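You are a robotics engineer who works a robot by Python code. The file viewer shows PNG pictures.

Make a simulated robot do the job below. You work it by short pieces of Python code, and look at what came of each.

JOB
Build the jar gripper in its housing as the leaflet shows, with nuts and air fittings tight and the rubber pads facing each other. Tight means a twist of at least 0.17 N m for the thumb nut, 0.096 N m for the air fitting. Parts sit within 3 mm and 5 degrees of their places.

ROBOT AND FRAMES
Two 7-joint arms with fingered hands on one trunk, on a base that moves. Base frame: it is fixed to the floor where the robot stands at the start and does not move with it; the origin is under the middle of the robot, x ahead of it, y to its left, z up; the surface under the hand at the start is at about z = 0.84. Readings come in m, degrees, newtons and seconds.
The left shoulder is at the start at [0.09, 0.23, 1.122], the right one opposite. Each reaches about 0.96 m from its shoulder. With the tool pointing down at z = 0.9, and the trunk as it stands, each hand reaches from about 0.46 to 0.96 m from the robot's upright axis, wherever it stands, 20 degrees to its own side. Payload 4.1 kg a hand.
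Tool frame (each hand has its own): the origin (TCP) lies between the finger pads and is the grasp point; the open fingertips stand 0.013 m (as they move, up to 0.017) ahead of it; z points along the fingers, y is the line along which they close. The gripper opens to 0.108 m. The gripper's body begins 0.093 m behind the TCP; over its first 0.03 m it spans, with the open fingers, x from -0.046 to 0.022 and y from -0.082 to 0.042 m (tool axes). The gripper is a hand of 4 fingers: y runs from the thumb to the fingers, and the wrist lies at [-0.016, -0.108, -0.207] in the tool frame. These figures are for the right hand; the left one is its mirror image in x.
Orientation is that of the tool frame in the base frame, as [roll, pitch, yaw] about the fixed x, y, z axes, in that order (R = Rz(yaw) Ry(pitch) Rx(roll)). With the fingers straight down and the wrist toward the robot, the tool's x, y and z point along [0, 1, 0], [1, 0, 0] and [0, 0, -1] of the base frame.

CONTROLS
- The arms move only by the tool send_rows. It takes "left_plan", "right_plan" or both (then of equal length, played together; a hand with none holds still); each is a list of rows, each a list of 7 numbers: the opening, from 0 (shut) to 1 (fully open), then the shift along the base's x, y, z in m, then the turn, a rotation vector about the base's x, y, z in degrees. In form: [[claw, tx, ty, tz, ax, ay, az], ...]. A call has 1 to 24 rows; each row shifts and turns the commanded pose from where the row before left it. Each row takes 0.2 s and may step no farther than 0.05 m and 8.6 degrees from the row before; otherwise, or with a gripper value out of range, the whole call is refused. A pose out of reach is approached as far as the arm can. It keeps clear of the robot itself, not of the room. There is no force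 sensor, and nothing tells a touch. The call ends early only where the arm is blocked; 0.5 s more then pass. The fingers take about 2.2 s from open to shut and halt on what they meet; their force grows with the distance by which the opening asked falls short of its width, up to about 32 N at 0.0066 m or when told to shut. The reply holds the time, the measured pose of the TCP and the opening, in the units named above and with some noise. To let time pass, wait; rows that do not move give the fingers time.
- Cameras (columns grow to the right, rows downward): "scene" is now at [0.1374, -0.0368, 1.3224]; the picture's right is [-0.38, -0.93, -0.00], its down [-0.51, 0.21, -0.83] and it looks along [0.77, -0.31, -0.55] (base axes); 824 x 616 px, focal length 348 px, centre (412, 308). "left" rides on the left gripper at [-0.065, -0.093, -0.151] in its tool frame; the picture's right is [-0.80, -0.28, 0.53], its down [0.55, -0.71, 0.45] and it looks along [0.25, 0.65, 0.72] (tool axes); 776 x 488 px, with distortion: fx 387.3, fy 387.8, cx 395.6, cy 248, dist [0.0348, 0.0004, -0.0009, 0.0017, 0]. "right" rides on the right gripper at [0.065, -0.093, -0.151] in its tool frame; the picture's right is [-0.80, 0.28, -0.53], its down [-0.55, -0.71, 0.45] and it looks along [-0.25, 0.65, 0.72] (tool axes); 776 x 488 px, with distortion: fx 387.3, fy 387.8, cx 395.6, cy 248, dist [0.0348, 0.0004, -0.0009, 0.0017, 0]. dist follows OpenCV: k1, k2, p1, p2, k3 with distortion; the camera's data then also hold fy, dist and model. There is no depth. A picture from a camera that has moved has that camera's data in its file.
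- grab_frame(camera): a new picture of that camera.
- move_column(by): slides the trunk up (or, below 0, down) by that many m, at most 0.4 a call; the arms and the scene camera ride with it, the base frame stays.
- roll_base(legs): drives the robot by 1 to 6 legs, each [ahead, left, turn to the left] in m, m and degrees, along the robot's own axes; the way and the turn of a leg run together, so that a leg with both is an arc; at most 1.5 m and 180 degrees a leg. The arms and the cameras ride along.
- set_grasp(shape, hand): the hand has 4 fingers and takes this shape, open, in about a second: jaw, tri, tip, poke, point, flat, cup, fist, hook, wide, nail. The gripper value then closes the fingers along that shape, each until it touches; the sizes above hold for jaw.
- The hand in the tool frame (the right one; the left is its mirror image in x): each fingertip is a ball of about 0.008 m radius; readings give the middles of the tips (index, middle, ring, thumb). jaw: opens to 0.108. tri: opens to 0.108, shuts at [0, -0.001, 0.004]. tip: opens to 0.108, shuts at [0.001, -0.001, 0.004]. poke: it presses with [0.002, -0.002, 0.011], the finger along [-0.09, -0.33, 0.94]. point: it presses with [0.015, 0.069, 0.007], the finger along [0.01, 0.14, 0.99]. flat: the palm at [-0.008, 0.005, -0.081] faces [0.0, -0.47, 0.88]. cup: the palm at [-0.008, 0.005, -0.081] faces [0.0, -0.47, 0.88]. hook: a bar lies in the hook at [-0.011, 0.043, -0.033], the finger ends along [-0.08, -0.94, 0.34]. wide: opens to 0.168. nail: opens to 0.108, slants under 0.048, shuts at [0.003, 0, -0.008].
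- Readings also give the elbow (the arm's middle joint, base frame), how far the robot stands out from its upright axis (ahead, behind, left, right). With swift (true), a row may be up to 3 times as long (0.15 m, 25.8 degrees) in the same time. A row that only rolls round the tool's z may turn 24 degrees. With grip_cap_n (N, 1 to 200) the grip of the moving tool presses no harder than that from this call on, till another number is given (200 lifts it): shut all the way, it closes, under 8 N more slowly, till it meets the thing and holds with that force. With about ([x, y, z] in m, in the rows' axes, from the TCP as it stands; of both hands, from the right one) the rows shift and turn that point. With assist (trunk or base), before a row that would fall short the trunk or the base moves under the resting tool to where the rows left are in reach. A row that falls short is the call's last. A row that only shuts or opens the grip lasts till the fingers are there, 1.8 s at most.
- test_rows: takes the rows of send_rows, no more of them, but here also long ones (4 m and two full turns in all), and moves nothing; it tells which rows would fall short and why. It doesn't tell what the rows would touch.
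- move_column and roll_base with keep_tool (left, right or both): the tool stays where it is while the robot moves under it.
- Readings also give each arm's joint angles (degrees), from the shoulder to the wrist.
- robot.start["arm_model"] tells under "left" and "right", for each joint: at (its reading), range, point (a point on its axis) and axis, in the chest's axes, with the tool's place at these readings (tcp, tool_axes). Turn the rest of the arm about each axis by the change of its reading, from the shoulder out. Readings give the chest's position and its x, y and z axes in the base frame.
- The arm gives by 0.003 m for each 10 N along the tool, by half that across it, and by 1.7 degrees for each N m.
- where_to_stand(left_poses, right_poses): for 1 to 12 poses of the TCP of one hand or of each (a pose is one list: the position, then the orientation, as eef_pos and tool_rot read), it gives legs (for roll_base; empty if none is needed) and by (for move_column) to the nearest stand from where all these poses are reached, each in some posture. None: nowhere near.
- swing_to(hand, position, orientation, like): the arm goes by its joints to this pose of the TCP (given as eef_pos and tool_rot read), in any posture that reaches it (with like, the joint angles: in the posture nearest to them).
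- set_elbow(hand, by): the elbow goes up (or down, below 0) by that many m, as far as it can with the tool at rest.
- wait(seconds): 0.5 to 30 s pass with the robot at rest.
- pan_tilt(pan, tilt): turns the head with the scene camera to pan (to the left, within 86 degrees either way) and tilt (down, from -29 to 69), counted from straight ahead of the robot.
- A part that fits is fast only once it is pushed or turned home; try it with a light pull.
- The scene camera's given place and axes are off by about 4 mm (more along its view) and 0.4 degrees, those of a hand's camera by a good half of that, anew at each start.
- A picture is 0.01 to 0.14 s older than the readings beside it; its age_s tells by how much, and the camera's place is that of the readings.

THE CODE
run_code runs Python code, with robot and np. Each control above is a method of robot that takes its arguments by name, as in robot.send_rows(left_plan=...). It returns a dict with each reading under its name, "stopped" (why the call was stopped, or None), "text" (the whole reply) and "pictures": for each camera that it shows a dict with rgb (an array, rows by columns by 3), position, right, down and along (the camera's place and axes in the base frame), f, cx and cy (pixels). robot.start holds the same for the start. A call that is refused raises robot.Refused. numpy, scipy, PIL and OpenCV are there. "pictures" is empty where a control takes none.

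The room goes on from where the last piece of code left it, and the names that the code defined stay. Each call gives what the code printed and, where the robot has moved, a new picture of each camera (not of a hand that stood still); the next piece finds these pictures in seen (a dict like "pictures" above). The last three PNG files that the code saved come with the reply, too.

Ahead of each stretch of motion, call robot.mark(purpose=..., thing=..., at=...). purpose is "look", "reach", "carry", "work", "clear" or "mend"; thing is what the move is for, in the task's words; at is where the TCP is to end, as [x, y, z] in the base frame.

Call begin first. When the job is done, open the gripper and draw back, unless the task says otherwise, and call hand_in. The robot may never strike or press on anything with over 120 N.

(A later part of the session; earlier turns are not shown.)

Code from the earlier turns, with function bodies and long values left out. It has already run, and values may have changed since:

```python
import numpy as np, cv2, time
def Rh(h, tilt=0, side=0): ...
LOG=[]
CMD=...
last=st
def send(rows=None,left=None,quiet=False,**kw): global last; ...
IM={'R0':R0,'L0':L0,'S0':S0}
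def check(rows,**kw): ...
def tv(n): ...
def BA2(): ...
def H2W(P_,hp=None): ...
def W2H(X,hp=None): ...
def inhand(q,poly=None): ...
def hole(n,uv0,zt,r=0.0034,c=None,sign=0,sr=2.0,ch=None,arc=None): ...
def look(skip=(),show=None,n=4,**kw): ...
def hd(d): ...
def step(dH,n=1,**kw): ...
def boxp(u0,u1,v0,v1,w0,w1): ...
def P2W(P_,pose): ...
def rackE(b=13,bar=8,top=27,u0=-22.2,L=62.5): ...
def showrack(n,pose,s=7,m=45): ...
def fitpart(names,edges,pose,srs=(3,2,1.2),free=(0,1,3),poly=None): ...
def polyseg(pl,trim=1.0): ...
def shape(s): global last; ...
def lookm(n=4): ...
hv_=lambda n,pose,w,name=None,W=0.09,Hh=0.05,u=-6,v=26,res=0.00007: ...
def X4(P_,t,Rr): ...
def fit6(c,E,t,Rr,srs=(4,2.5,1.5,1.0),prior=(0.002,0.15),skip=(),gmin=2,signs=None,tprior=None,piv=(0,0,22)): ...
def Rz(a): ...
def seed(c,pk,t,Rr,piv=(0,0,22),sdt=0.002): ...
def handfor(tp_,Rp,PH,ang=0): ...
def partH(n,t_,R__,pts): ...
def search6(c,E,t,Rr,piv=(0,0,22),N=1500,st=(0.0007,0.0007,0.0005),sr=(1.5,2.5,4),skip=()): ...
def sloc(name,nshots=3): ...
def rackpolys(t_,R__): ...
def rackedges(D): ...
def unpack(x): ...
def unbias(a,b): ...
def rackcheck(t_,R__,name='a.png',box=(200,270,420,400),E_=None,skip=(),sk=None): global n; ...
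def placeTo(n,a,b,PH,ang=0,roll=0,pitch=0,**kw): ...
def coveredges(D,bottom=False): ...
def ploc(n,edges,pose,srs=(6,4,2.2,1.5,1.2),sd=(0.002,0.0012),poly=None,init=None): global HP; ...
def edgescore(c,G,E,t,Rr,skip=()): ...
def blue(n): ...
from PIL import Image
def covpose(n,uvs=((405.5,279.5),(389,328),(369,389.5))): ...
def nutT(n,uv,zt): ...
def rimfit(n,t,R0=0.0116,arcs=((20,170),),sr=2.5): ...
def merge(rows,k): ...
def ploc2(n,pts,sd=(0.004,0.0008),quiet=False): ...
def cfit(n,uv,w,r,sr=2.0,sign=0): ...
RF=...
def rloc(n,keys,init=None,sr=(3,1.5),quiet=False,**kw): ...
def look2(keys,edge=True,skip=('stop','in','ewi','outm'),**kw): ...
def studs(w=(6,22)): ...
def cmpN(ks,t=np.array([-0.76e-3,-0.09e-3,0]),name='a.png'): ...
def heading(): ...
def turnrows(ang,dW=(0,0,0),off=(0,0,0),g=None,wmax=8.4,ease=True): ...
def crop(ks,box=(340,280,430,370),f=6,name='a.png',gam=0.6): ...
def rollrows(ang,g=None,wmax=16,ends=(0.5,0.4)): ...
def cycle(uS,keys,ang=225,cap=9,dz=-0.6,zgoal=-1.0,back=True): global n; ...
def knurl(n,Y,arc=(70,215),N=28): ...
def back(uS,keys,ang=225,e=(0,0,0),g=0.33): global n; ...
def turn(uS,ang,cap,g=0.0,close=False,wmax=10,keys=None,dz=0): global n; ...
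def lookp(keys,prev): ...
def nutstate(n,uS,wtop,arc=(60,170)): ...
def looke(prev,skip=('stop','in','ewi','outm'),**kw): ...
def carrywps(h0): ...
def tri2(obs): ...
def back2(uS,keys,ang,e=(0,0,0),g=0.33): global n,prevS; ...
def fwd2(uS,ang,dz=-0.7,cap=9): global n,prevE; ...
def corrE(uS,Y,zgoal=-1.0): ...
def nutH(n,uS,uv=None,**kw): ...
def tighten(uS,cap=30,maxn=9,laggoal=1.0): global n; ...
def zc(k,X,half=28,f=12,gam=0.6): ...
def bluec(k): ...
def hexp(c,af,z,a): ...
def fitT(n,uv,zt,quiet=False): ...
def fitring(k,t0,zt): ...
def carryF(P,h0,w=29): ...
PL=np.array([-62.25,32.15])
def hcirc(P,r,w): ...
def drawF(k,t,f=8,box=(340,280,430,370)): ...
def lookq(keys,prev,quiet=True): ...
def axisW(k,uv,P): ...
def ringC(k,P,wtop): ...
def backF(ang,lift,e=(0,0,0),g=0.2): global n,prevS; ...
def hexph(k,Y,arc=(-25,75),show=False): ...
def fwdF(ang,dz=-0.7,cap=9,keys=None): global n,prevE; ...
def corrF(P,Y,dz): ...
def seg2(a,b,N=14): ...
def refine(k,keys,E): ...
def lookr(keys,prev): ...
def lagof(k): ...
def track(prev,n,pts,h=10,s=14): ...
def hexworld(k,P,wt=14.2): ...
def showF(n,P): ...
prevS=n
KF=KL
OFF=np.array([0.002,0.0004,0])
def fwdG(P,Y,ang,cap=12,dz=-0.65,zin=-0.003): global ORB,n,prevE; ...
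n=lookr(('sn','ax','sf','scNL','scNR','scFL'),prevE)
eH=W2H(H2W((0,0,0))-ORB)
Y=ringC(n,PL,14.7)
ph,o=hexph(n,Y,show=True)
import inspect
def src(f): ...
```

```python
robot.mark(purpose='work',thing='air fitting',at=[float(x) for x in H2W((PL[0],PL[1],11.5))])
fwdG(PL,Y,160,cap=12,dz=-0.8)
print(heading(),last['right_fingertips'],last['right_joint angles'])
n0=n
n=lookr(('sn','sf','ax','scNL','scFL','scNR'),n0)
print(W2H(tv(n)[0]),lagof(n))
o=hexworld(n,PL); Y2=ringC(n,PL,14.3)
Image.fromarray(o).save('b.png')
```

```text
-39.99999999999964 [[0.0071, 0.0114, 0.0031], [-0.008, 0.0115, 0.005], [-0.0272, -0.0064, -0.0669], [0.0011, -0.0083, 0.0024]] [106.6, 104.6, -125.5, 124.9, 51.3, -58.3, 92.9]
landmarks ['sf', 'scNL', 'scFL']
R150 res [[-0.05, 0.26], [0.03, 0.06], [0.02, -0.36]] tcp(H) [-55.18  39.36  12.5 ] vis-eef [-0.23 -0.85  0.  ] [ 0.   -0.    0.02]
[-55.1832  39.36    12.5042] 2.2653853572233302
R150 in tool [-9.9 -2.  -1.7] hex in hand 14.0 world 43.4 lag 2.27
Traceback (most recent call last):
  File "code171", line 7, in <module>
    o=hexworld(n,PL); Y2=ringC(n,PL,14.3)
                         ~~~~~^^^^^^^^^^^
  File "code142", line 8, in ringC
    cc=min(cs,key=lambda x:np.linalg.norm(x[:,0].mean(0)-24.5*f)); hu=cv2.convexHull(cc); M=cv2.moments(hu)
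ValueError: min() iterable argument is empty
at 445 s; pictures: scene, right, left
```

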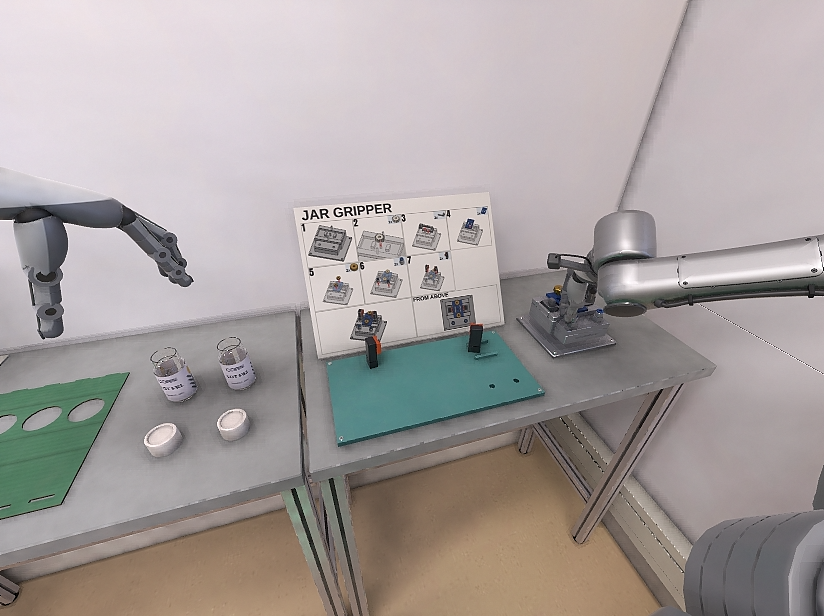

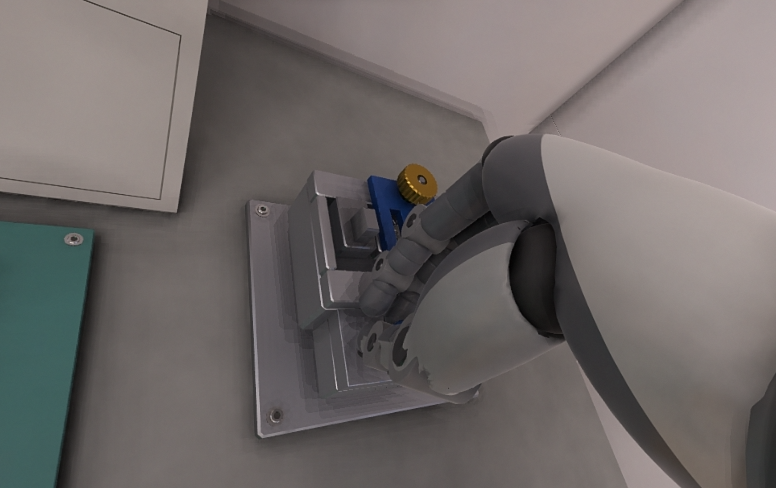

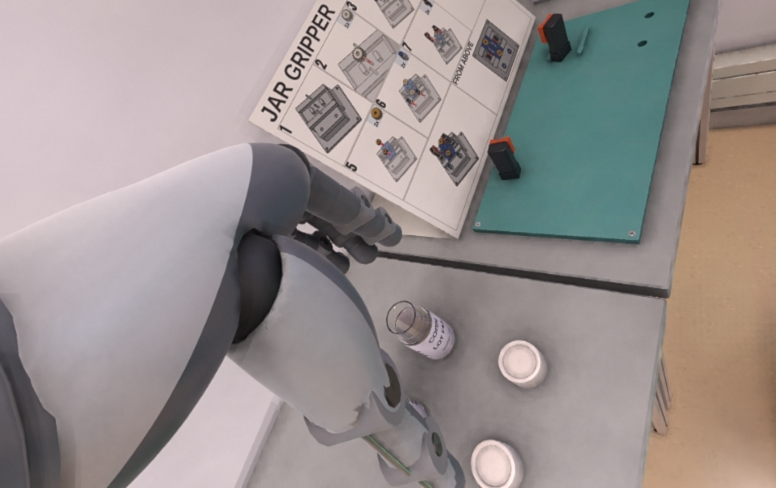

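```python
print(CMD['right'], W2H(CMD['right']['p']))
nA=n
r=send([[0.22,0,0,0,0,0,0]],grip_cap_n=12)
n=lookr(('sn','sf','ax','scNL','scFL','scNR'),nA)
print(W2H(tv(n)[0]),lagof(n))
o=hexworld(n,PL); Image.fromarray(o).save('b.png')
try: Y2=ringC(n,PL,14.3)
except Exception as e: print(e)
crop([nA,n],box=(320,260,440,380),f=5)
```

```text
{'p': array([ 0.5388, -0.5486,  0.9177]), 'R': array([[ 0.6428,  0.766 , -0.    ],
       [ 0.766 , -0.6428, -0.    ],
       [ 0.    ,  0.    , -1.    ]]), 'g': 0.02} [-64.081   30.9059  11.1764]
t 446.9 stop None pos [ 0.5443 -0.5387  0.9179] err mm [5.5 9.9 0.2] rot err [-0.8 -0.3  2.5] w 0.0209 q [106.5, 104.5, -125.6, 125.3, 51.1, -58.5, 92.9] elb [0.1374, -0.5976, 1.2318]
landmarks ['sf', 'scNL', 'scFL']
R151 res [[0.11, 0.31], [-0.19, -0.02], [0.12, -0.31]] tcp(H) [-59.23  41.54  11.76] vis-eef [0.24 0.29 0.36] [-0.    0.    0.04]
[-59.2298  41.5399  11.7639] 2.5369632251808554
R151 in tool [-9.6  2.5 -2.3] hex in hand 9.0 world 48.7 lag 2.54
R151 fitting top [-59.9   33.11  14.57] area 387 in tool [-7.5   3.97 -2.7 ]
at 447 s; pictures: scene, right, b.png, a.png
```

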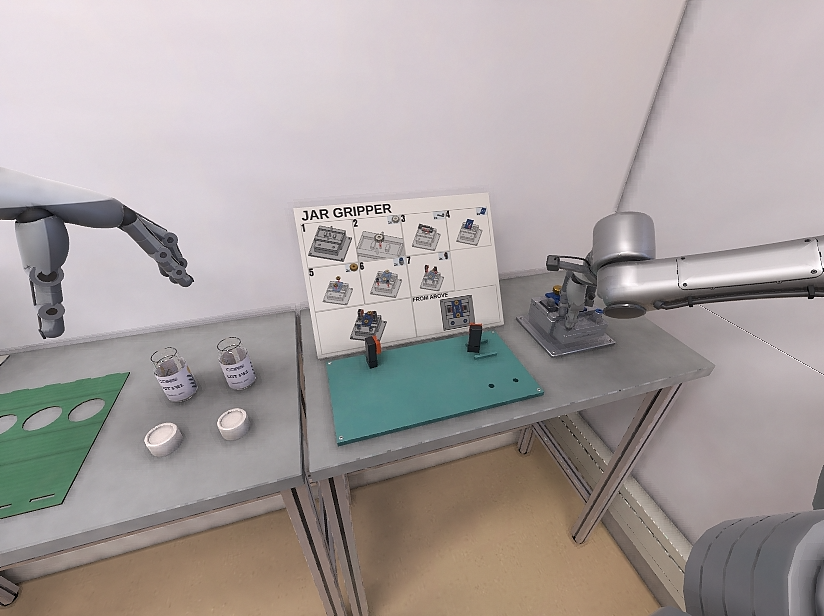

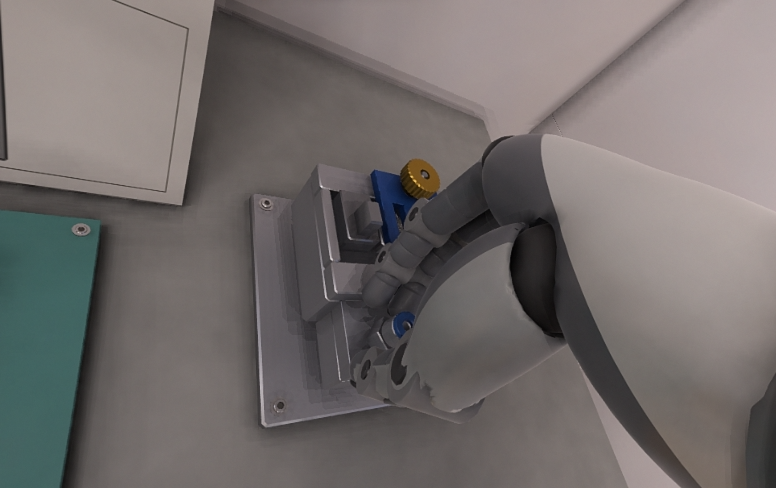

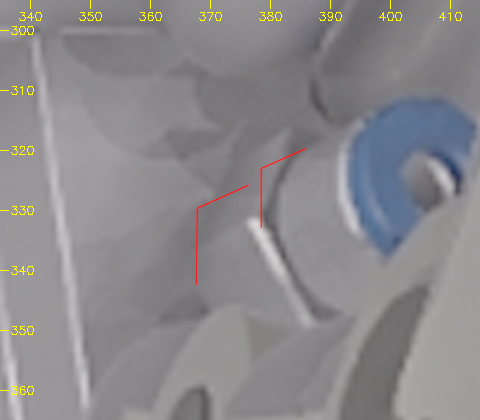

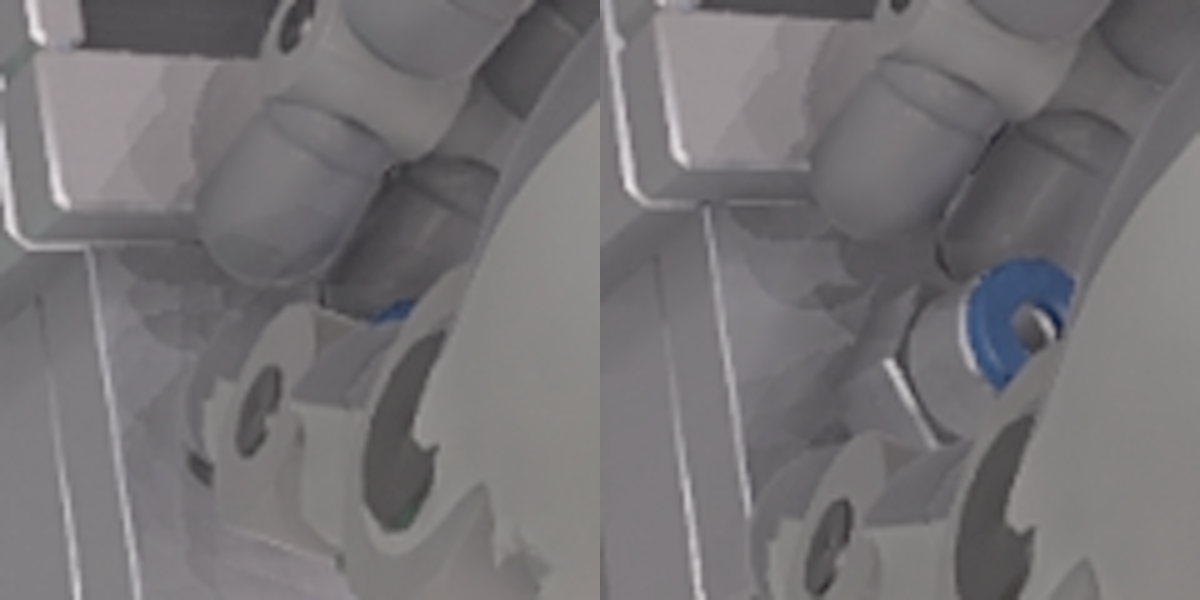

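```python
am=robot.start['arm_model']['right']
print({k:(v if k!='joints' else None) for k,v in am.items()})
try:
    for j in am['joints']: print(j)
except Exception as e: print(e)
print(last['text'])
print(robot.test_rows(right_plan=[[0.22,0,0,0,0,0,0]])['text'])
p,Rv=tv(n)
for t in last['right_fingertips']: print(W2H(p+Rv@np.array(t)).round(1))
for L in LOG[-14:]:
    s=L[0]; print(s['time'],s['right_joint angles'],((np.array(s['right_eef_pos'])-L[2]['p'])*1e3).round(1), round(np.degrees(np.arctan2(L[2]['R'][1,1],L[2]['R'][0,1])),1))
```

```text
{'at': [50.81, 132.81, -31.73, 116.66, 121.38, -61.67, 16.56], 'range': [[-66.0, 170.0], [-23.0, 147.0], [-147.0, 147.0], [2.0, 144.0], [-164.0, 164.0], [-115.0, 115.0], [-172.0, 172.0]], 'point': [[0.0666, -0.1633, 0.0009], [0.0834, -0.2345, 0.0087], [0.0447, -0.324, 0.0694], [-0.017, -0.5364, 0.224], [0.0875, -0.5334, 0.2588], [0.3175, -0.5394, 0.3], [0.3509, -0.5395, 0.2563]], 'axis': [[-0.0009, -0.9547, 0.2976], [-0.6295, -0.2307, -0.742], [-0.3368, -0.7795, 0.5281], [-0.2645, 0.6166, 0.7415], [0.9587, 0.2515, 0.1329], [0.227, -0.958, 0.1754], [0.6058, -0.0022, -0.7956]], 'slides': [False, False, False, False, False, False, False], 'tcp': [0.4268, -0.5237, 0.0936], 'tool_axes': [[-0.0002, 1.0, -0.0028], [1.0, 0.0002, 0.0051], [0.0051, -0.0028, -1.0]]}
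'joints'
time: 446.9
left_eef_pos: [0.541, 0.1409, 1.1186]
left_tool_rot: [-179.9, 0.3, 38.8]
left_grip_width: 0.1077
left_shape: jaw
left_fingertips: [[-0.0096, 0.0609, 0.0038], [0.0092, 0.0617, 0.004], [0.028, 0.0624, 0.0001], [0.0068, -0.061, 0.0014]]
left_joint angles: [75.9, 60.2, -31.9, 102.0, -85.2, 88.1, -171.8]
left_elbow: [0.3835, 0.4872, 1.1407]
right_eef_pos: [0.5443, -0.5387, 0.9179]
right_tool_rot: [179.3, 0.4, 52.5]
right_grip_width: 0.0209
right_shape: tri
right_fingertips: [[0.0092, 0.0157, 0.0033], [-0.0067, 0.0163, 0.003], [-0.0275, -0.007, -0.0594], [-0.0007, -0.0212, 0.0034]]
right_joint angles: [106.5, 104.5, -125.6, 125.3, 51.1, -58.5, 92.9]
right_elbow: [0.1374, -0.5976, 1.2318]
right joints allow a turn about the tool's z of: [120.0, -230.0]
trunk travel left (down, up): [-0.601, 0.339]
robot x, y, heading: [-0.0021, -0.0043, 0.1]
stands out: [0.616, 0.289, 0.573, 0.673]
chest position: [0.0037, 0.0041, 1.0939]
chest axes: [[1.0, 0.0004, -0.0033], [-0.0004, 1.0, -0.0034], [0.0033, 0.0034, 1.0]]
head pan, tilt: [-22.2, 33.5]
every row is in reach
right fingertips at the last pose, as now bent (base frame): [[0.561, -0.554, 0.911], [0.551, -0.567, 0.911], [0.521, -0.567, 0.974], [0.527, -0.539, 0.91]]
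[-41.   40.9   8.6]
[-49.   27.1   9. ]
[-80.2  22.8  71.3]
[-77.5  52.2   8.1]
389.8 [88.6, 82.0, -96.1, 68.0, 141.8, -100.5, -118.2] [ 2.  -1.9  1.9] 120.0
390.7 [88.2, 81.9, -96.0, 68.1, 141.7, -100.2, -118.3] [ 2.2 -1.7 -1.5] 120.0
396.1 [117.0, 65.7, -144.9, 85.2, 127.5, -91.3, 172.7] [ 4.3 -1.7 -2. ] -160.0
401.1 [92.2, 80.9, -103.4, 67.4, 144.6, -98.7, -120.7] [ 2.9  1.2 -1.9] 120.0
406.6 [117.2, 65.8, -145.0, 85.3, 127.0, -91.1, 172.6] [ 4.7 -6.4  1.3] -160.0
411.7 [93.0, 81.0, -105.0, 67.4, 145.3, -98.5, -121.5] [-0.9  3.8 -2.2] 120.0
416.8 [117.1, 65.8, -145.1, 85.0, 126.8, -91.2, 172.8] [ 7.6 -9.9  0.2] -160.0
421.8 [92.1, 81.0, -103.7, 67.5, 144.5, -98.4, -121.3] [-0.6  7.3 -3. ] 120.0
426.9 [115.9, 69.0, -139.7, 88.5, 121.1, -93.0, 172.4] [ 7.5 -5.3  2.7] -155.0
431.9 [93.4, 80.7, -105.9, 67.6, 145.4, -97.6, -121.4] [-1.9  3.2 -1.5] 120.0
436.6 [104.2, 79.4, -117.7, 100.5, 100.3, -100.3, 166.5] [ 3.8  1.3 -0.5] -135.0
441.4 [92.8, 80.7, -104.7, 67.3, 145.1, -98.0, -121.6] [ 1.  -1.8 -0.3] 120.0
445.2 [106.6, 104.6, -125.5, 124.9, 51.3, -58.3, 92.9] [9.8 8.5 1.3] -40.0
446.9 [106.5, 104.5, -125.6, 125.3, 51.1, -58.5, 92.9] [5.5 9.9 0.2] -40.0
at 447 s; pictures: scene
```

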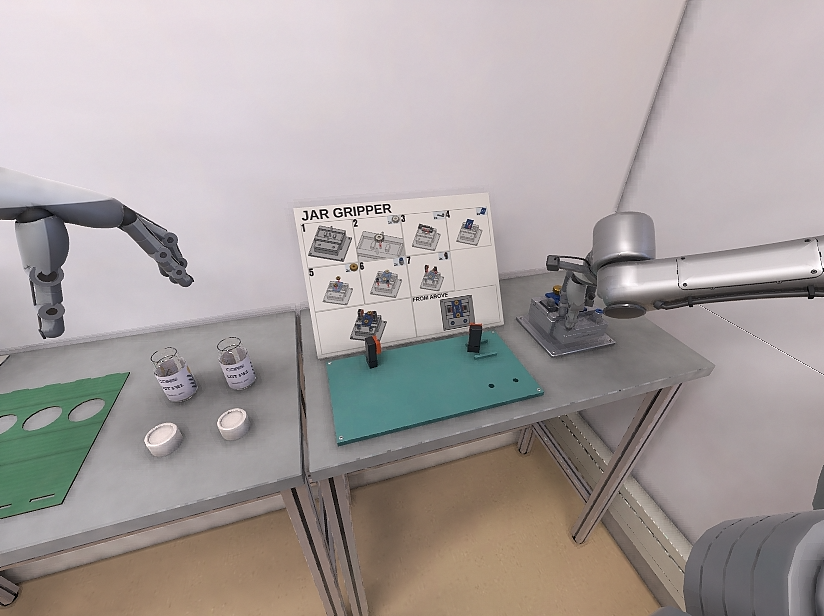

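```python
tgt=H2W((PL[0],PL[1],13.6))-Rh(120)@OFF
robot.mark(purpose='mend',thing='air fitting',at=[float(x) for x in tgt])
p0=CMD['right']['p'].copy()
rows=[[0.2,0.0035,0.0065,0.0005,0,0,3.0],[0.2,0.003,0.0045,0.002,0,0,5.0],[0.2,0,0,0.007,0,0,7.0],[0.2,0,0,0.0065,0,0,10.0]]
pa=p0+np.array(rows)[:,1:4].sum(0); ha=-40+25
top=tgt.copy(); top[2]=pa[2]; d=top-pa
rem=120-ha-10.5
w=np.array([0.75,1,1,1,1,0.8]); w/=w.sum(); wd=np.array([0.3,0.4,0.3,0,0,0])
rows+=[[0.2,*map(float,d*b),0,0,float(rem*a)] for a,b in zip(w,wd)]
L=pa[2]-tgt[2]
rows+=[[0.2,0,0,float(-L*0.6),0,0,8.0],[0.2,0,0,float(-L*0.4),0,0,2.5]]
print(np.array(rows).round(4))
assert check(rows,swift=True)
r=send(rows,swift=True,grip_cap_n=12)
n=lookq(KF,prevS); prevS=n
print(W2H(tv(n)[0]),lagof(n),last['right_fingertips'])
Y=ringC(n,PL,14.4)
o=hexworld(n,PL); o0=hexworld('R149',PL); Image.fromarray(np.hstack([o0,o])).save('b.png')
```

```text
[[ 0.2     0.0035  0.0065  0.0005  0.      0.      3.    ]
 [ 0.2     0.003   0.0045  0.002   0.      0.      5.    ]
 [ 0.2     0.      0.      0.007   0.      0.      7.    ]
 [ 0.2     0.      0.      0.0065  0.      0.     10.    ]
 [ 0.2    -0.0008 -0.0028  0.      0.      0.     16.8243]
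 [ 0.2    -0.0011 -0.0037  0.      0.      0.     22.4324]
 [ 0.2    -0.0008 -0.0028  0.      0.      0.     22.4324]
 [ 0.2    -0.     -0.      0.      0.      0.     22.4324]
 [ 0.2    -0.     -0.      0.      0.      0.     22.4324]
 [ 0.2    -0.     -0.      0.      0.      0.     17.9459]
 [ 0.2     0.      0.     -0.0081  0.      0.      8.    ]
 [ 0.2     0.      0.     -0.0054  0.      0.      2.5   ]]
t 449.9 stop None pos [ 0.5481 -0.5491  0.9188] err mm [ 5.5 -2.3 -1.3] rot err [ 0.2 -0.5 -0. ] w 0.0209 q [89.1, 81.1, -98.6, 66.8, 142.8, -99.3, -120.2] elb [0.2884, -0.5508, 1.2085]
[-58.8122  32.1293  13.6507] 0.021240299184668743 [[0.0087, 0.0179, 0.0035], [-0.0102, 0.0192, 0.0045], [-0.0275, -0.007, -0.0594], [-0.0004, -0.0139, 0.0016]]
R152 fitting top [-62.45  32.14  14.68] area 681 in tool [ 2.96  2.1  -1.05]
R152 in tool [ 2.8  2.  -0.6] hex in hand 24.0 world 11.2 lag 0.02
R149 in tool [ 1.5 -0.9 -0.9] hex in hand 35.0 world 0.4 lag 0.26
at 450 s; pictures: scene, right, left, b.png
```

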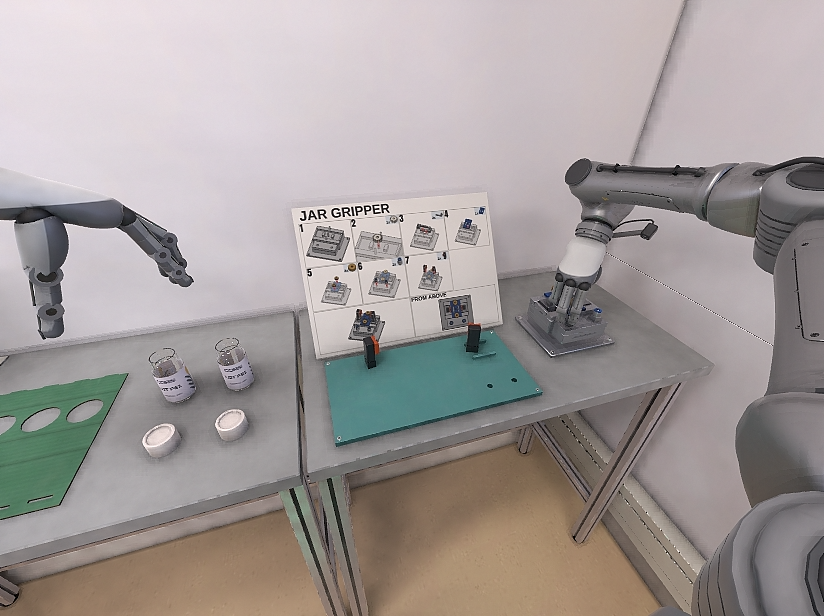

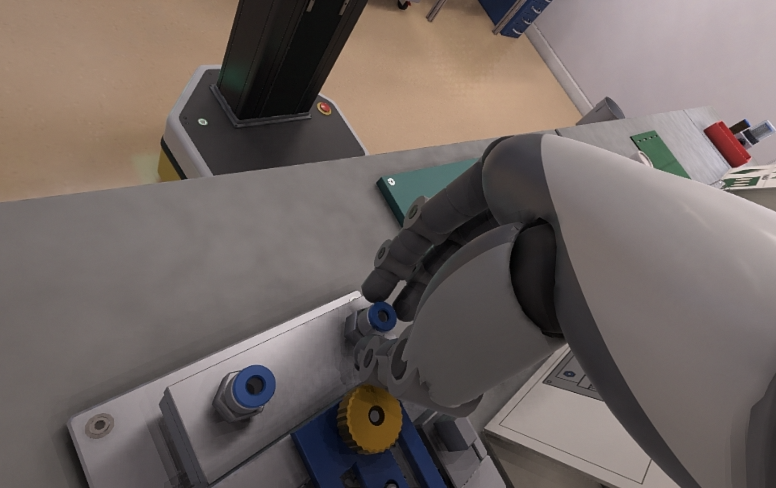

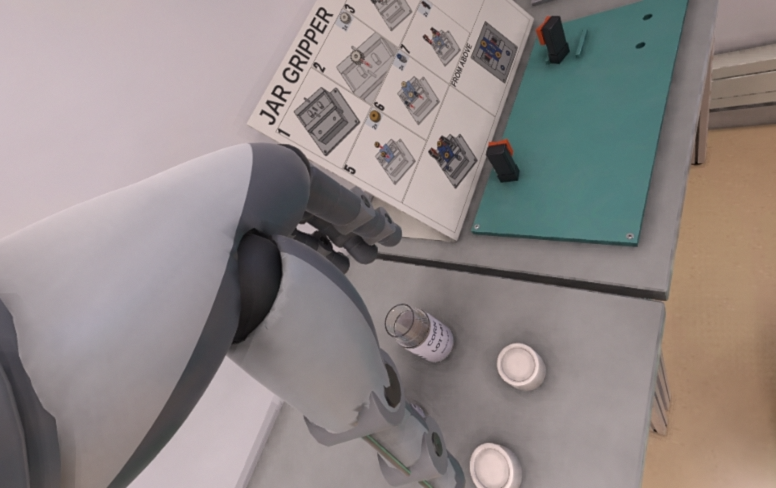

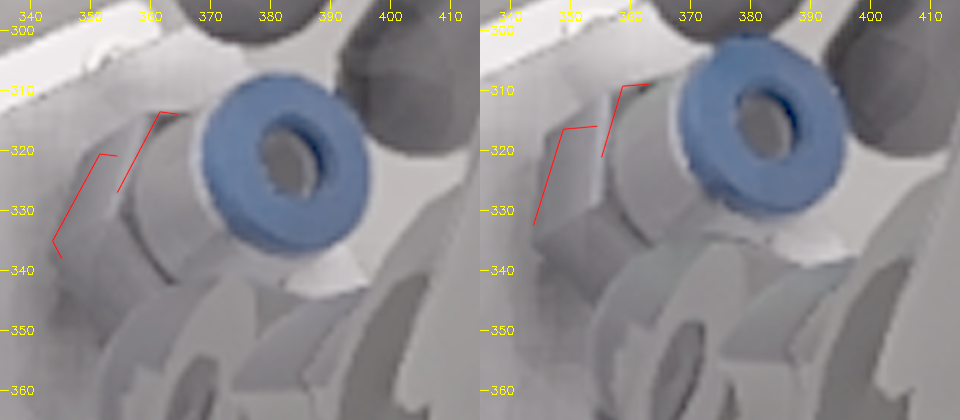

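```python
for L in LOG[-16:]:
    s=L[0]; print(s['time'],s['right_grip_width'],s['right_fingertips'][0],s['right_fingertips'][1],s['right_fingertips'][3], round(np.degrees(np.arctan2(L[2]['R'][1,1],L[2]['R'][0,1])),1))
for k in ['R144','R145','R146','R147','R148','R149','R152']:
    try:
        print(W2H(tv(k)[0]).round(2)); ringC(k,PL,14.5)
    except Exception as e: print(k,e)
print(RF)
r=robot.grab_frame(camera='right'); print(r['right_fingertips'] if 'right_fingertips' in r else r.keys())
crop(['R149','R152'],box=(200,270,480,488),f=3)
```

```text
388.7 0.0084 [0.0088, 0.012, 0.0034] [-0.0095, 0.0099, 0.0038] [0.0012, -0.0112, 0.0034] 120.0
389.8 0.0084 [0.0088, 0.012, 0.0034] [-0.0097, 0.0105, 0.0035] [0.0012, -0.0112, 0.0034] 120.0
390.7 0.009 [0.0091, 0.0095, 0.0037] [-0.0097, 0.0105, 0.0035] [-0.0007, -0.0114, 0.0031] 120.0
396.1 0.0099 [0.0092, 0.0092, 0.0033] [-0.0089, 0.0132, 0.0032] [0.0005, -0.0127, 0.0019] -160.0
401.1 0.0234 [0.0103, 0.0177, 0.0037] [-0.0091, 0.0186, 0.0034] [-0.0011, -0.0178, 0.0028] 120.0
406.6 0.0088 [0.0087, 0.0038, 0.001] [-0.0089, 0.0128, 0.0051] [0.0015, -0.008, 0.0014] -160.0
411.7 0.023 [0.0088, 0.0189, 0.0041] [-0.0087, 0.0182, 0.0044] [-0.0006, -0.0185, 0.0033] 120.0
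416.8 0.008 [0.0078, 0.0072, 0.001] [-0.0087, 0.0131, 0.0049] [0.0023, -0.0049, 0.0006] -160.0
421.8 0.0216 [0.0097, 0.0181, 0.0035] [-0.0091, 0.0179, 0.0032] [0.0002, -0.0181, 0.0031] 120.0
426.9 0.0109 [0.008, 0.0052, 0.0023] [-0.009, 0.0155, 0.0036] [0.0006, -0.0089, 0.002] -155.0
431.9 0.0209 [0.0101, 0.0176, 0.0036] [-0.0095, 0.0192, 0.0035] [-0.0004, -0.0174, 0.0032] 120.0
436.6 0.0111 [0.0095, 0.0134, 0.0037] [-0.0099, 0.0079, 0.0017] [0.0017, -0.0095, 0.0017] -135.0
441.4 0.0214 [0.0088, 0.0183, 0.0043] [-0.0087, 0.0193, 0.0043] [-0.0001, -0.0173, 0.0025] 120.0
445.2 0.0082 [0.0071, 0.0114, 0.0031] [-0.008, 0.0115, 0.005] [0.0011, -0.0083, 0.0024] -40.0
446.9 0.0209 [0.0092, 0.0157, 0.0033] [-0.0067, 0.0163, 0.003] [-0.0007, -0.0212, 0.0034] -40.0
449.9 0.0209 [0.0087, 0.0179, 0.0035] [-0.0102, 0.0192, 0.0045] [-0.0004, -0.0139, 0.0016] 120.0
[-58.22  23.74  15.85]
R144 min() iterable argument is empty
[-62.16  32.2   14.49]
R145 fitting top [-62.28  32.15  15.87] area 673 in tool [ 0.13  0.03 -1.38]
[-58.74  29.53  17.02]
R146 fitting top [-62.36  30.01  20.15] area 239 in tool [-2.23  2.88 -3.13]
[-61.7   33.77  13.82]
R147 fitting top [-62.33  32.15  15.37] area 680 in tool [ 1.45 -0.96 -1.54]
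[-63.11  34.91  11.9 ]
R148 fitting top [-62.09  31.66  16.01] area 653 in tool [ 2.84  1.85 -4.11]
[-61.55  33.8   13.32]
R149 fitting top [-62.41  32.14  14.63] area 671 in tool [ 1.66 -0.85 -1.32]
[-58.81  32.13  13.65]
R152 fitting top [-62.45  32.14  14.68] area 681 in tool [ 2.96  2.1  -1.05]
{'pL': ((-62.25, 32.15, -10.25), 5.15), 'pR': ((-62.25, -32.2, -10.25), 5.2), 'sn': ((-30, 0, 22), 2.0), 'sf': ((30, 0, 22), 2.0), 'ax': ((0, 0, 6.5), 2.8), 'scNR': ((-81.2, -71.5, -55.3), 1.75), 'scFL': ((46.1, 71.05, -55.6), 1.75), 'scNL': ((-81.0, 70.9, -55.1), 1.77), 'fR': ((-62.25, -32.2, 14.3), 3.5)}
dict_keys(['stopped', 'text', 'taken', 'pictures'])
at 450 s; pictures: a.png
```

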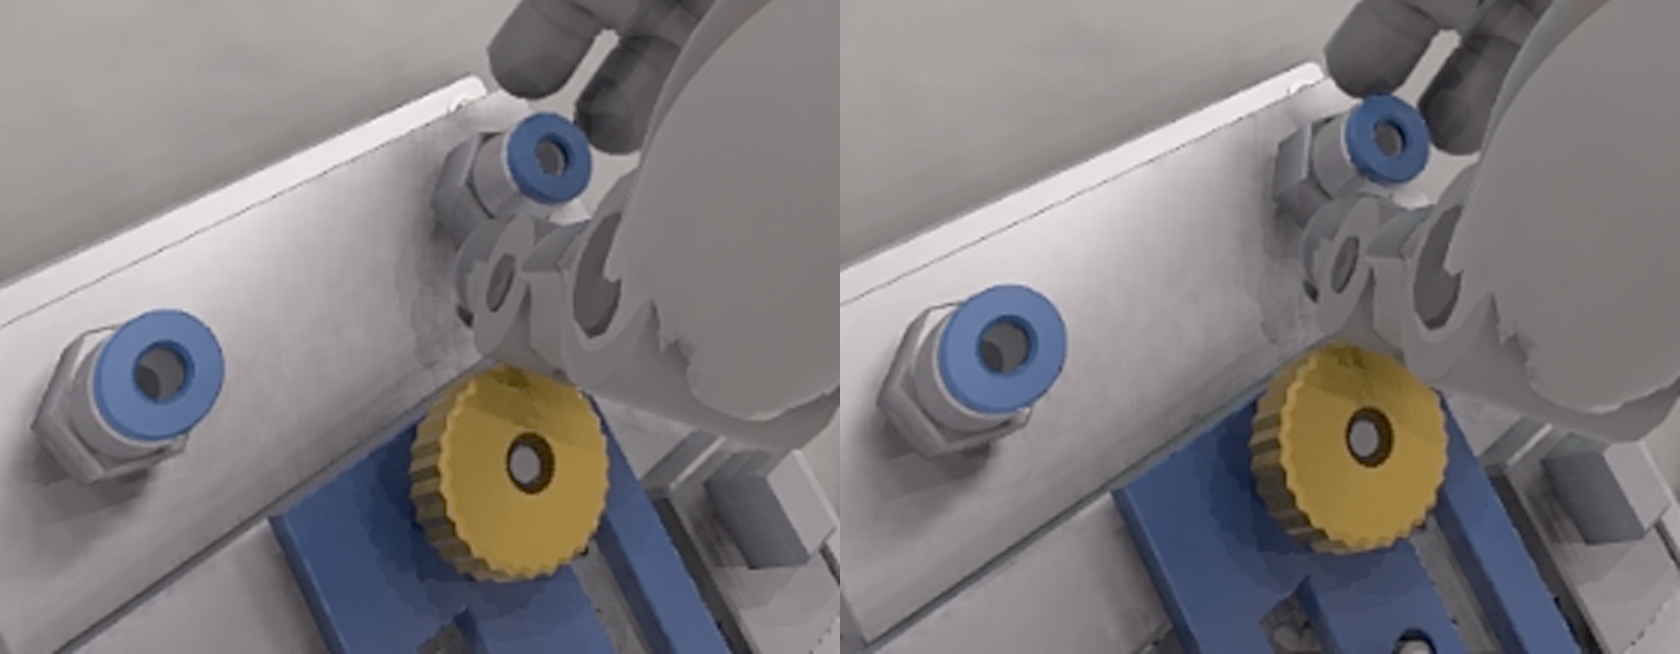

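```python
robot.mark(purpose='work',thing='air fitting',at=[float(x) for x in H2W((PL[0],PL[1],12))])
fwdG(PL,Y,50,cap=12,dz=-0.15,zin=-0.0028)
print(heading(),last['right_fingertips'],(np.array(last['right_eef_pos'])-CMD['right']['p'])*1e3)
n0=n
n=lookr(('sn','sf','ax','scNL','scFL','scNR','fR'),n0)
print(W2H(tv(n)[0]),lagof(n))
o=hexworld(n,PL); o0=hexworld(n0,PL); Image.fromarray(np.hstack([o0,o])).save('b.png')
try: Y2=ringC(n,PL,14.3)
except Exception as e: print(e)
crop([n0,n],box=(330,280,420,370),f=7)
```

```text
70.00000000000038 [[0.0095, 0.0127, 0.0044], [-0.01, 0.0066, 0.0015], [-0.0271, -0.0041, -0.071], [0.0012, -0.011, 0.0019]] [ 1.7149 -2.8615 -2.3936]
landmarks ['sf', 'scNL', 'fR']
R153 res [[0.0, 0.44], [0.81, -0.41], [-0.48, -0.1]] tcp(H) [-58.78  30.03  11.03] vis-eef [-0.35  1.68  1.33] [0.   0.07 0.07]
[-58.7843  30.0268  11.0255] 0.3498640230424712
R153 in tool [ 3.9  1.2 -3.2] hex in hand 18.0 world 27.5 lag 0.35
R152 in tool [ 2.8  2.  -0.6] hex in hand 24.0 world 11.2 lag 0.02
R153 fitting top [-62.36  32.26  15.31] area 689 in tool [ 4.03  1.27 -4.27]
at 452 s; pictures: scene, right, b.png, a.png
```

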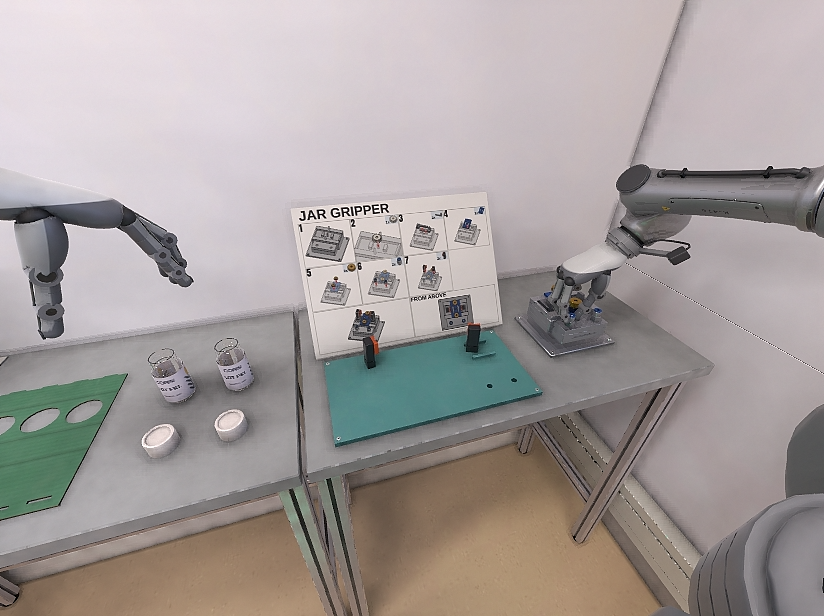

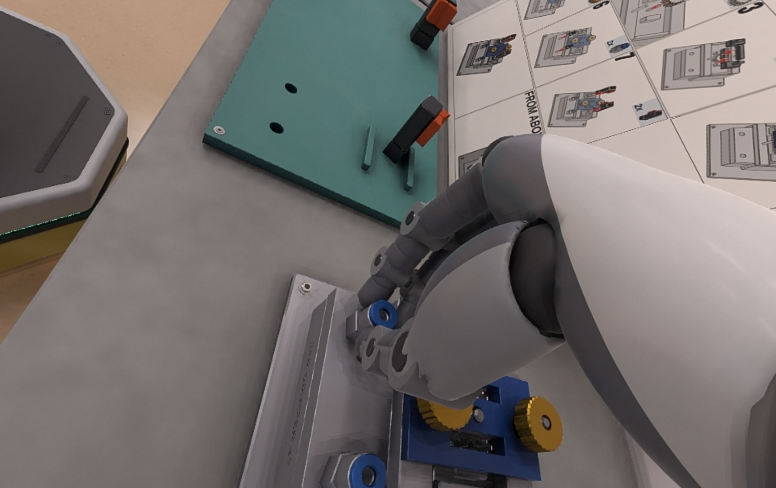

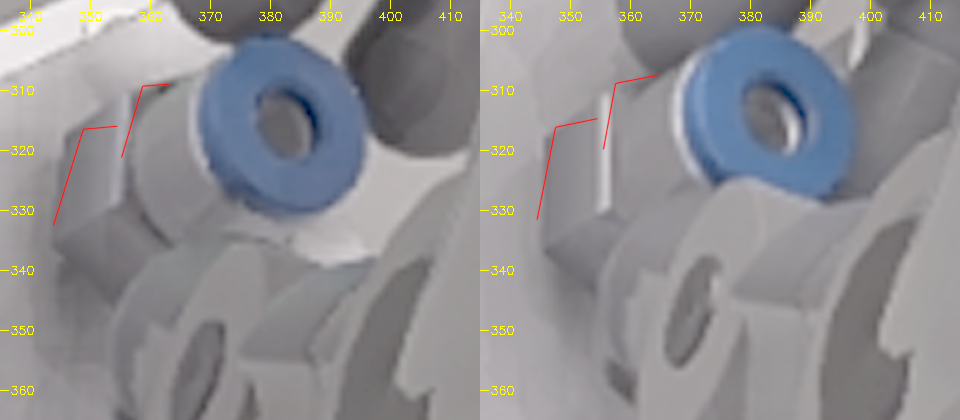

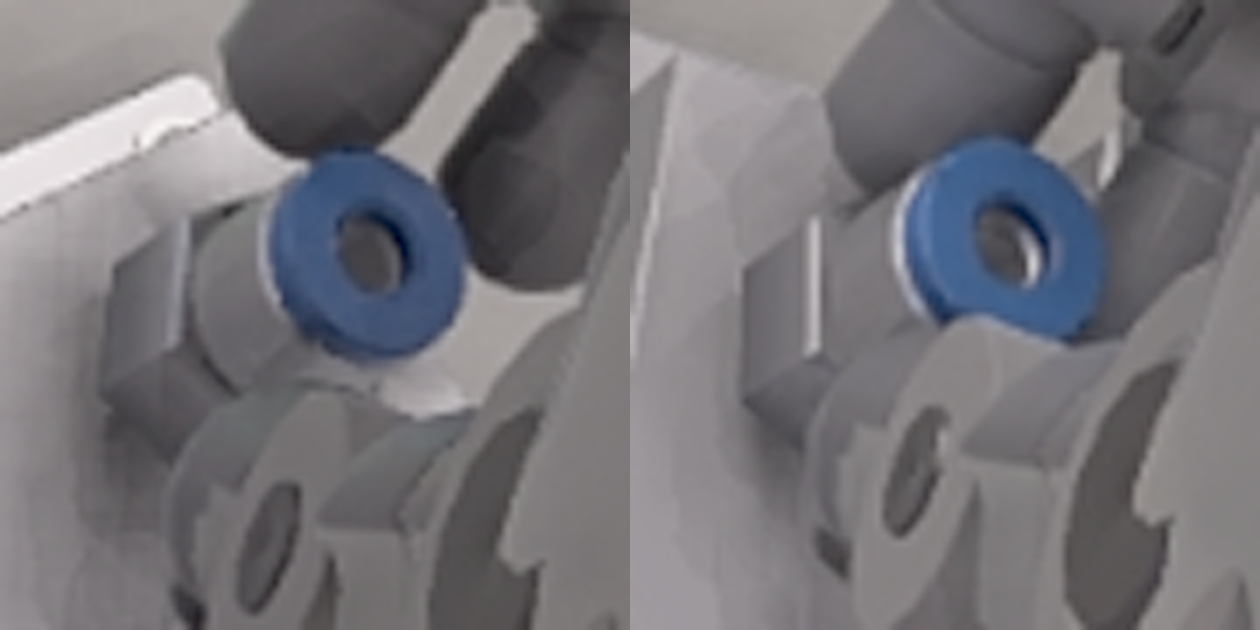

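```python
rows=turnrows(-42,dW=(0,0,-0.0001),off=(0.003,0.0008,0),wmax=15.5); ORB=ORB+np.array(rows)[:,1:4].sum(0)*[1,1,0]
assert check(rows,swift=True)
r=send(rows,swift=True,grip_cap_n=12)
print(heading(),last['right_fingertips'])
n0=n
n=lookr(('sn','sf','ax','scNL','scFL','scNR','fR'),n0)
print(W2H(tv(n)[0]),lagof(n))
o=hexworld(n,PL); o0=hexworld(n0,PL); Image.fromarray(np.hstack([o0,o])).save('b.png')
try: Y2=ringC(n,PL,14.3)
except Exception as e: print(e)
crop([n0,n],box=(330,280,420,370),f=7)
```

```text
t 453.4 stop None pos [ 0.5422 -0.5534  0.9169] err mm [ 1.5 -3.4 -1.6] rot err [ 0.3 -0.1  0.4] w 0.0106 q [97.3, 106.9, -109.0, 106.9, 117.9, -38.7, -23.1] elb [0.1236, -0.599, 1.2237]
28.00000000000037 [[0.0095, 0.0125, 0.0043], [-0.0093, 0.007, 0.0023], [-0.0271, -0.0041, -0.071], [0.0012, -0.011, 0.0019]]
landmarks ['scNL', 'fR']
drop fR 3.0184251389835652
drop fR 3.021751327678377
R154 res [[-0.0, -0.0]] tcp(H) [-60.18  29.07  11.55] vis-eef [0.27 2.65 1.15] [ 0. -0.  0.]
[-60.1789  29.0689  11.5513] 0.2488781670830491
R154 in tool [ 3.7 -0.  -2.6] hex in hand 10.0 world 53.4 lag 0.25
R153 in tool [ 3.9  1.2 -3.2] hex in hand 18.0 world 27.5 lag 0.35
R154 fitting top [-62.25  32.26  16.26] area 695 in tool [ 3.82  0.04 -4.7 ]
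at 453 s; pictures: scene, right, b.png, a.png
```

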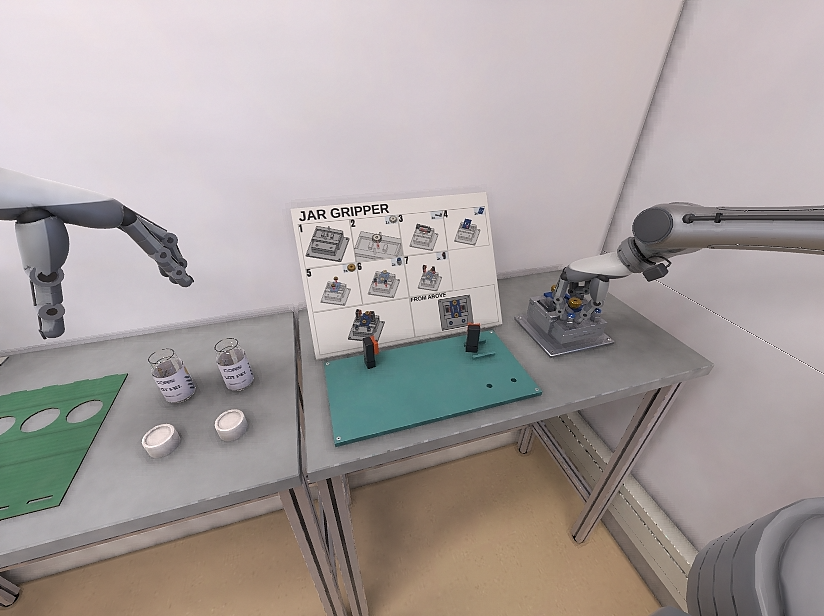

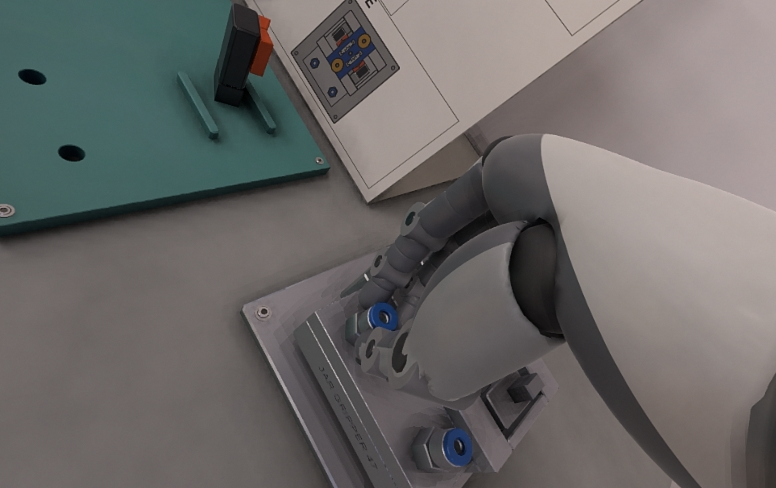

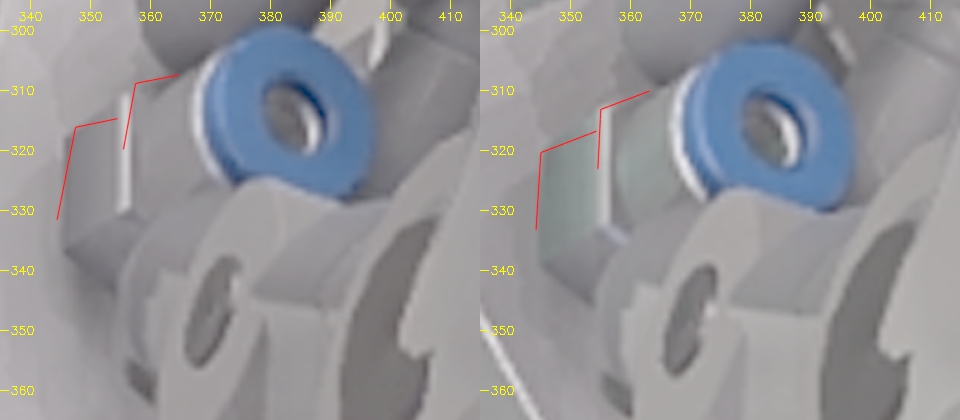

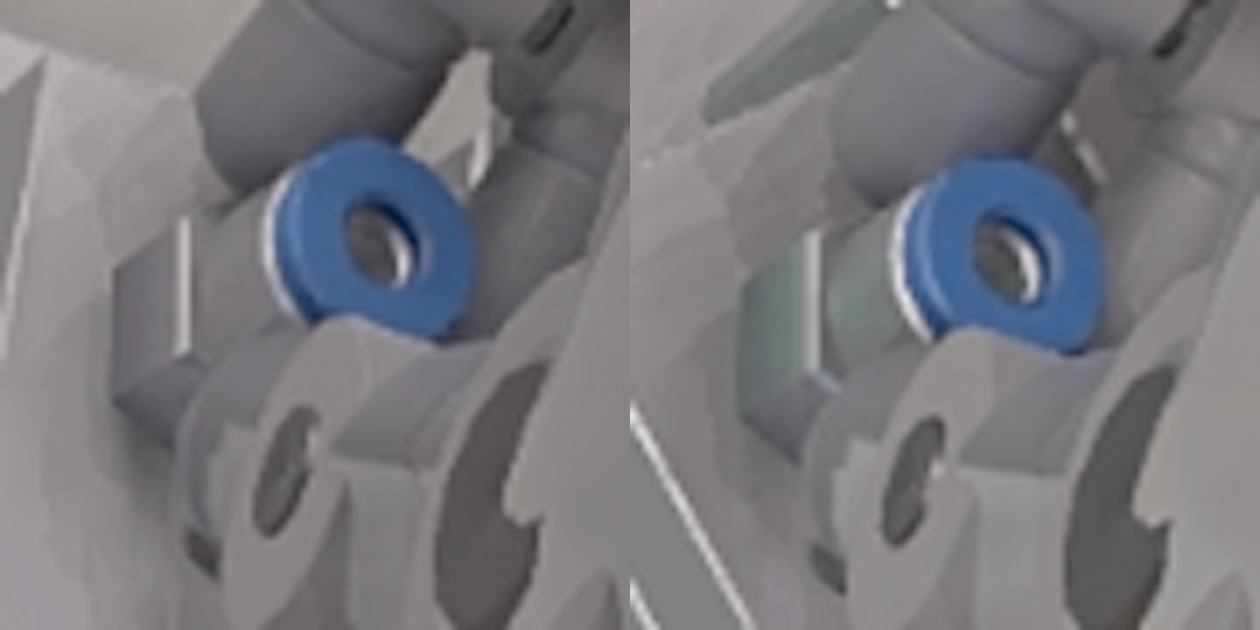

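```python
def backS(h1=120,w=13.4,lift=0.004):
    global n,prevS
    tgt=H2W((PL[0]-0.4,PL[1]+0.4,w))-Rh(h1)@OFF; d=tgt-CMD['right']['p']; ang=h1-heading()
    ww=np.array([0.45,1,1,1,0.8,0.35]); ww/=ww.sum(); wd=np.array([0.3,0.3,0.25,0.15,0,0]); wz=np.array([0.7,0.3,0,0,-0.6,-0.4])
    rows=[[0.18,0,0,0,0,0,0]]+[[0.2,float(d[0]*b),float(d[1]*b),float(d[2]*b+lift*c),0,0,float(ang*a)] for a,b,c in zip(ww,wd,wz)]
    assert check(rows,swift=True)
    send(rows,swift=True,grip_cap_n=12)
    n=lookq(KF,prevS); prevS=n; print(W2H(tv(n)[0]).round(2),lagof(n),last['right_fingertips'])
print(W2H(CMD['right']['p']))
backS()
Y=ringC(n,PL,14.4)
o=hexworld(n,PL); o0=hexworld('R152',PL); Image.fromarray(np.hstack([o0,o])).save('b.png')
```

```text
[-61.9719  29.6718  11.9936]
t 456.1 stop None pos [ 0.5453 -0.5478  0.92  ] err mm [ 3.  -1.4  0.1] rot err [-0.  -0.  -0.3] w 0.0207 q [89.9, 81.0, -100.2, 67.4, 143.3, -98.7, -119.9] elb [0.2877, -0.5515, 1.2092]
[-60.64  32.92  13.57] -0.31053162297362746 [[0.0095, 0.0193, 0.0043], [-0.0093, 0.0185, 0.0035], [-0.027, -0.0084, -0.0599], [0.0002, -0.0165, 0.0022]]
R155 fitting top [-62.32  32.15  14.32] area 667 in tool [ 1.82  0.32 -0.75]
R155 in tool [ 1.8  0.3 -0.6] hex in hand 35.0 world 59.8 lag -0.31
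R152 in tool [ 2.8  2.  -0.6] hex in hand 24.0 world 11.2 lag 0.02
at 456 s; pictures: scene, right, b.png
```

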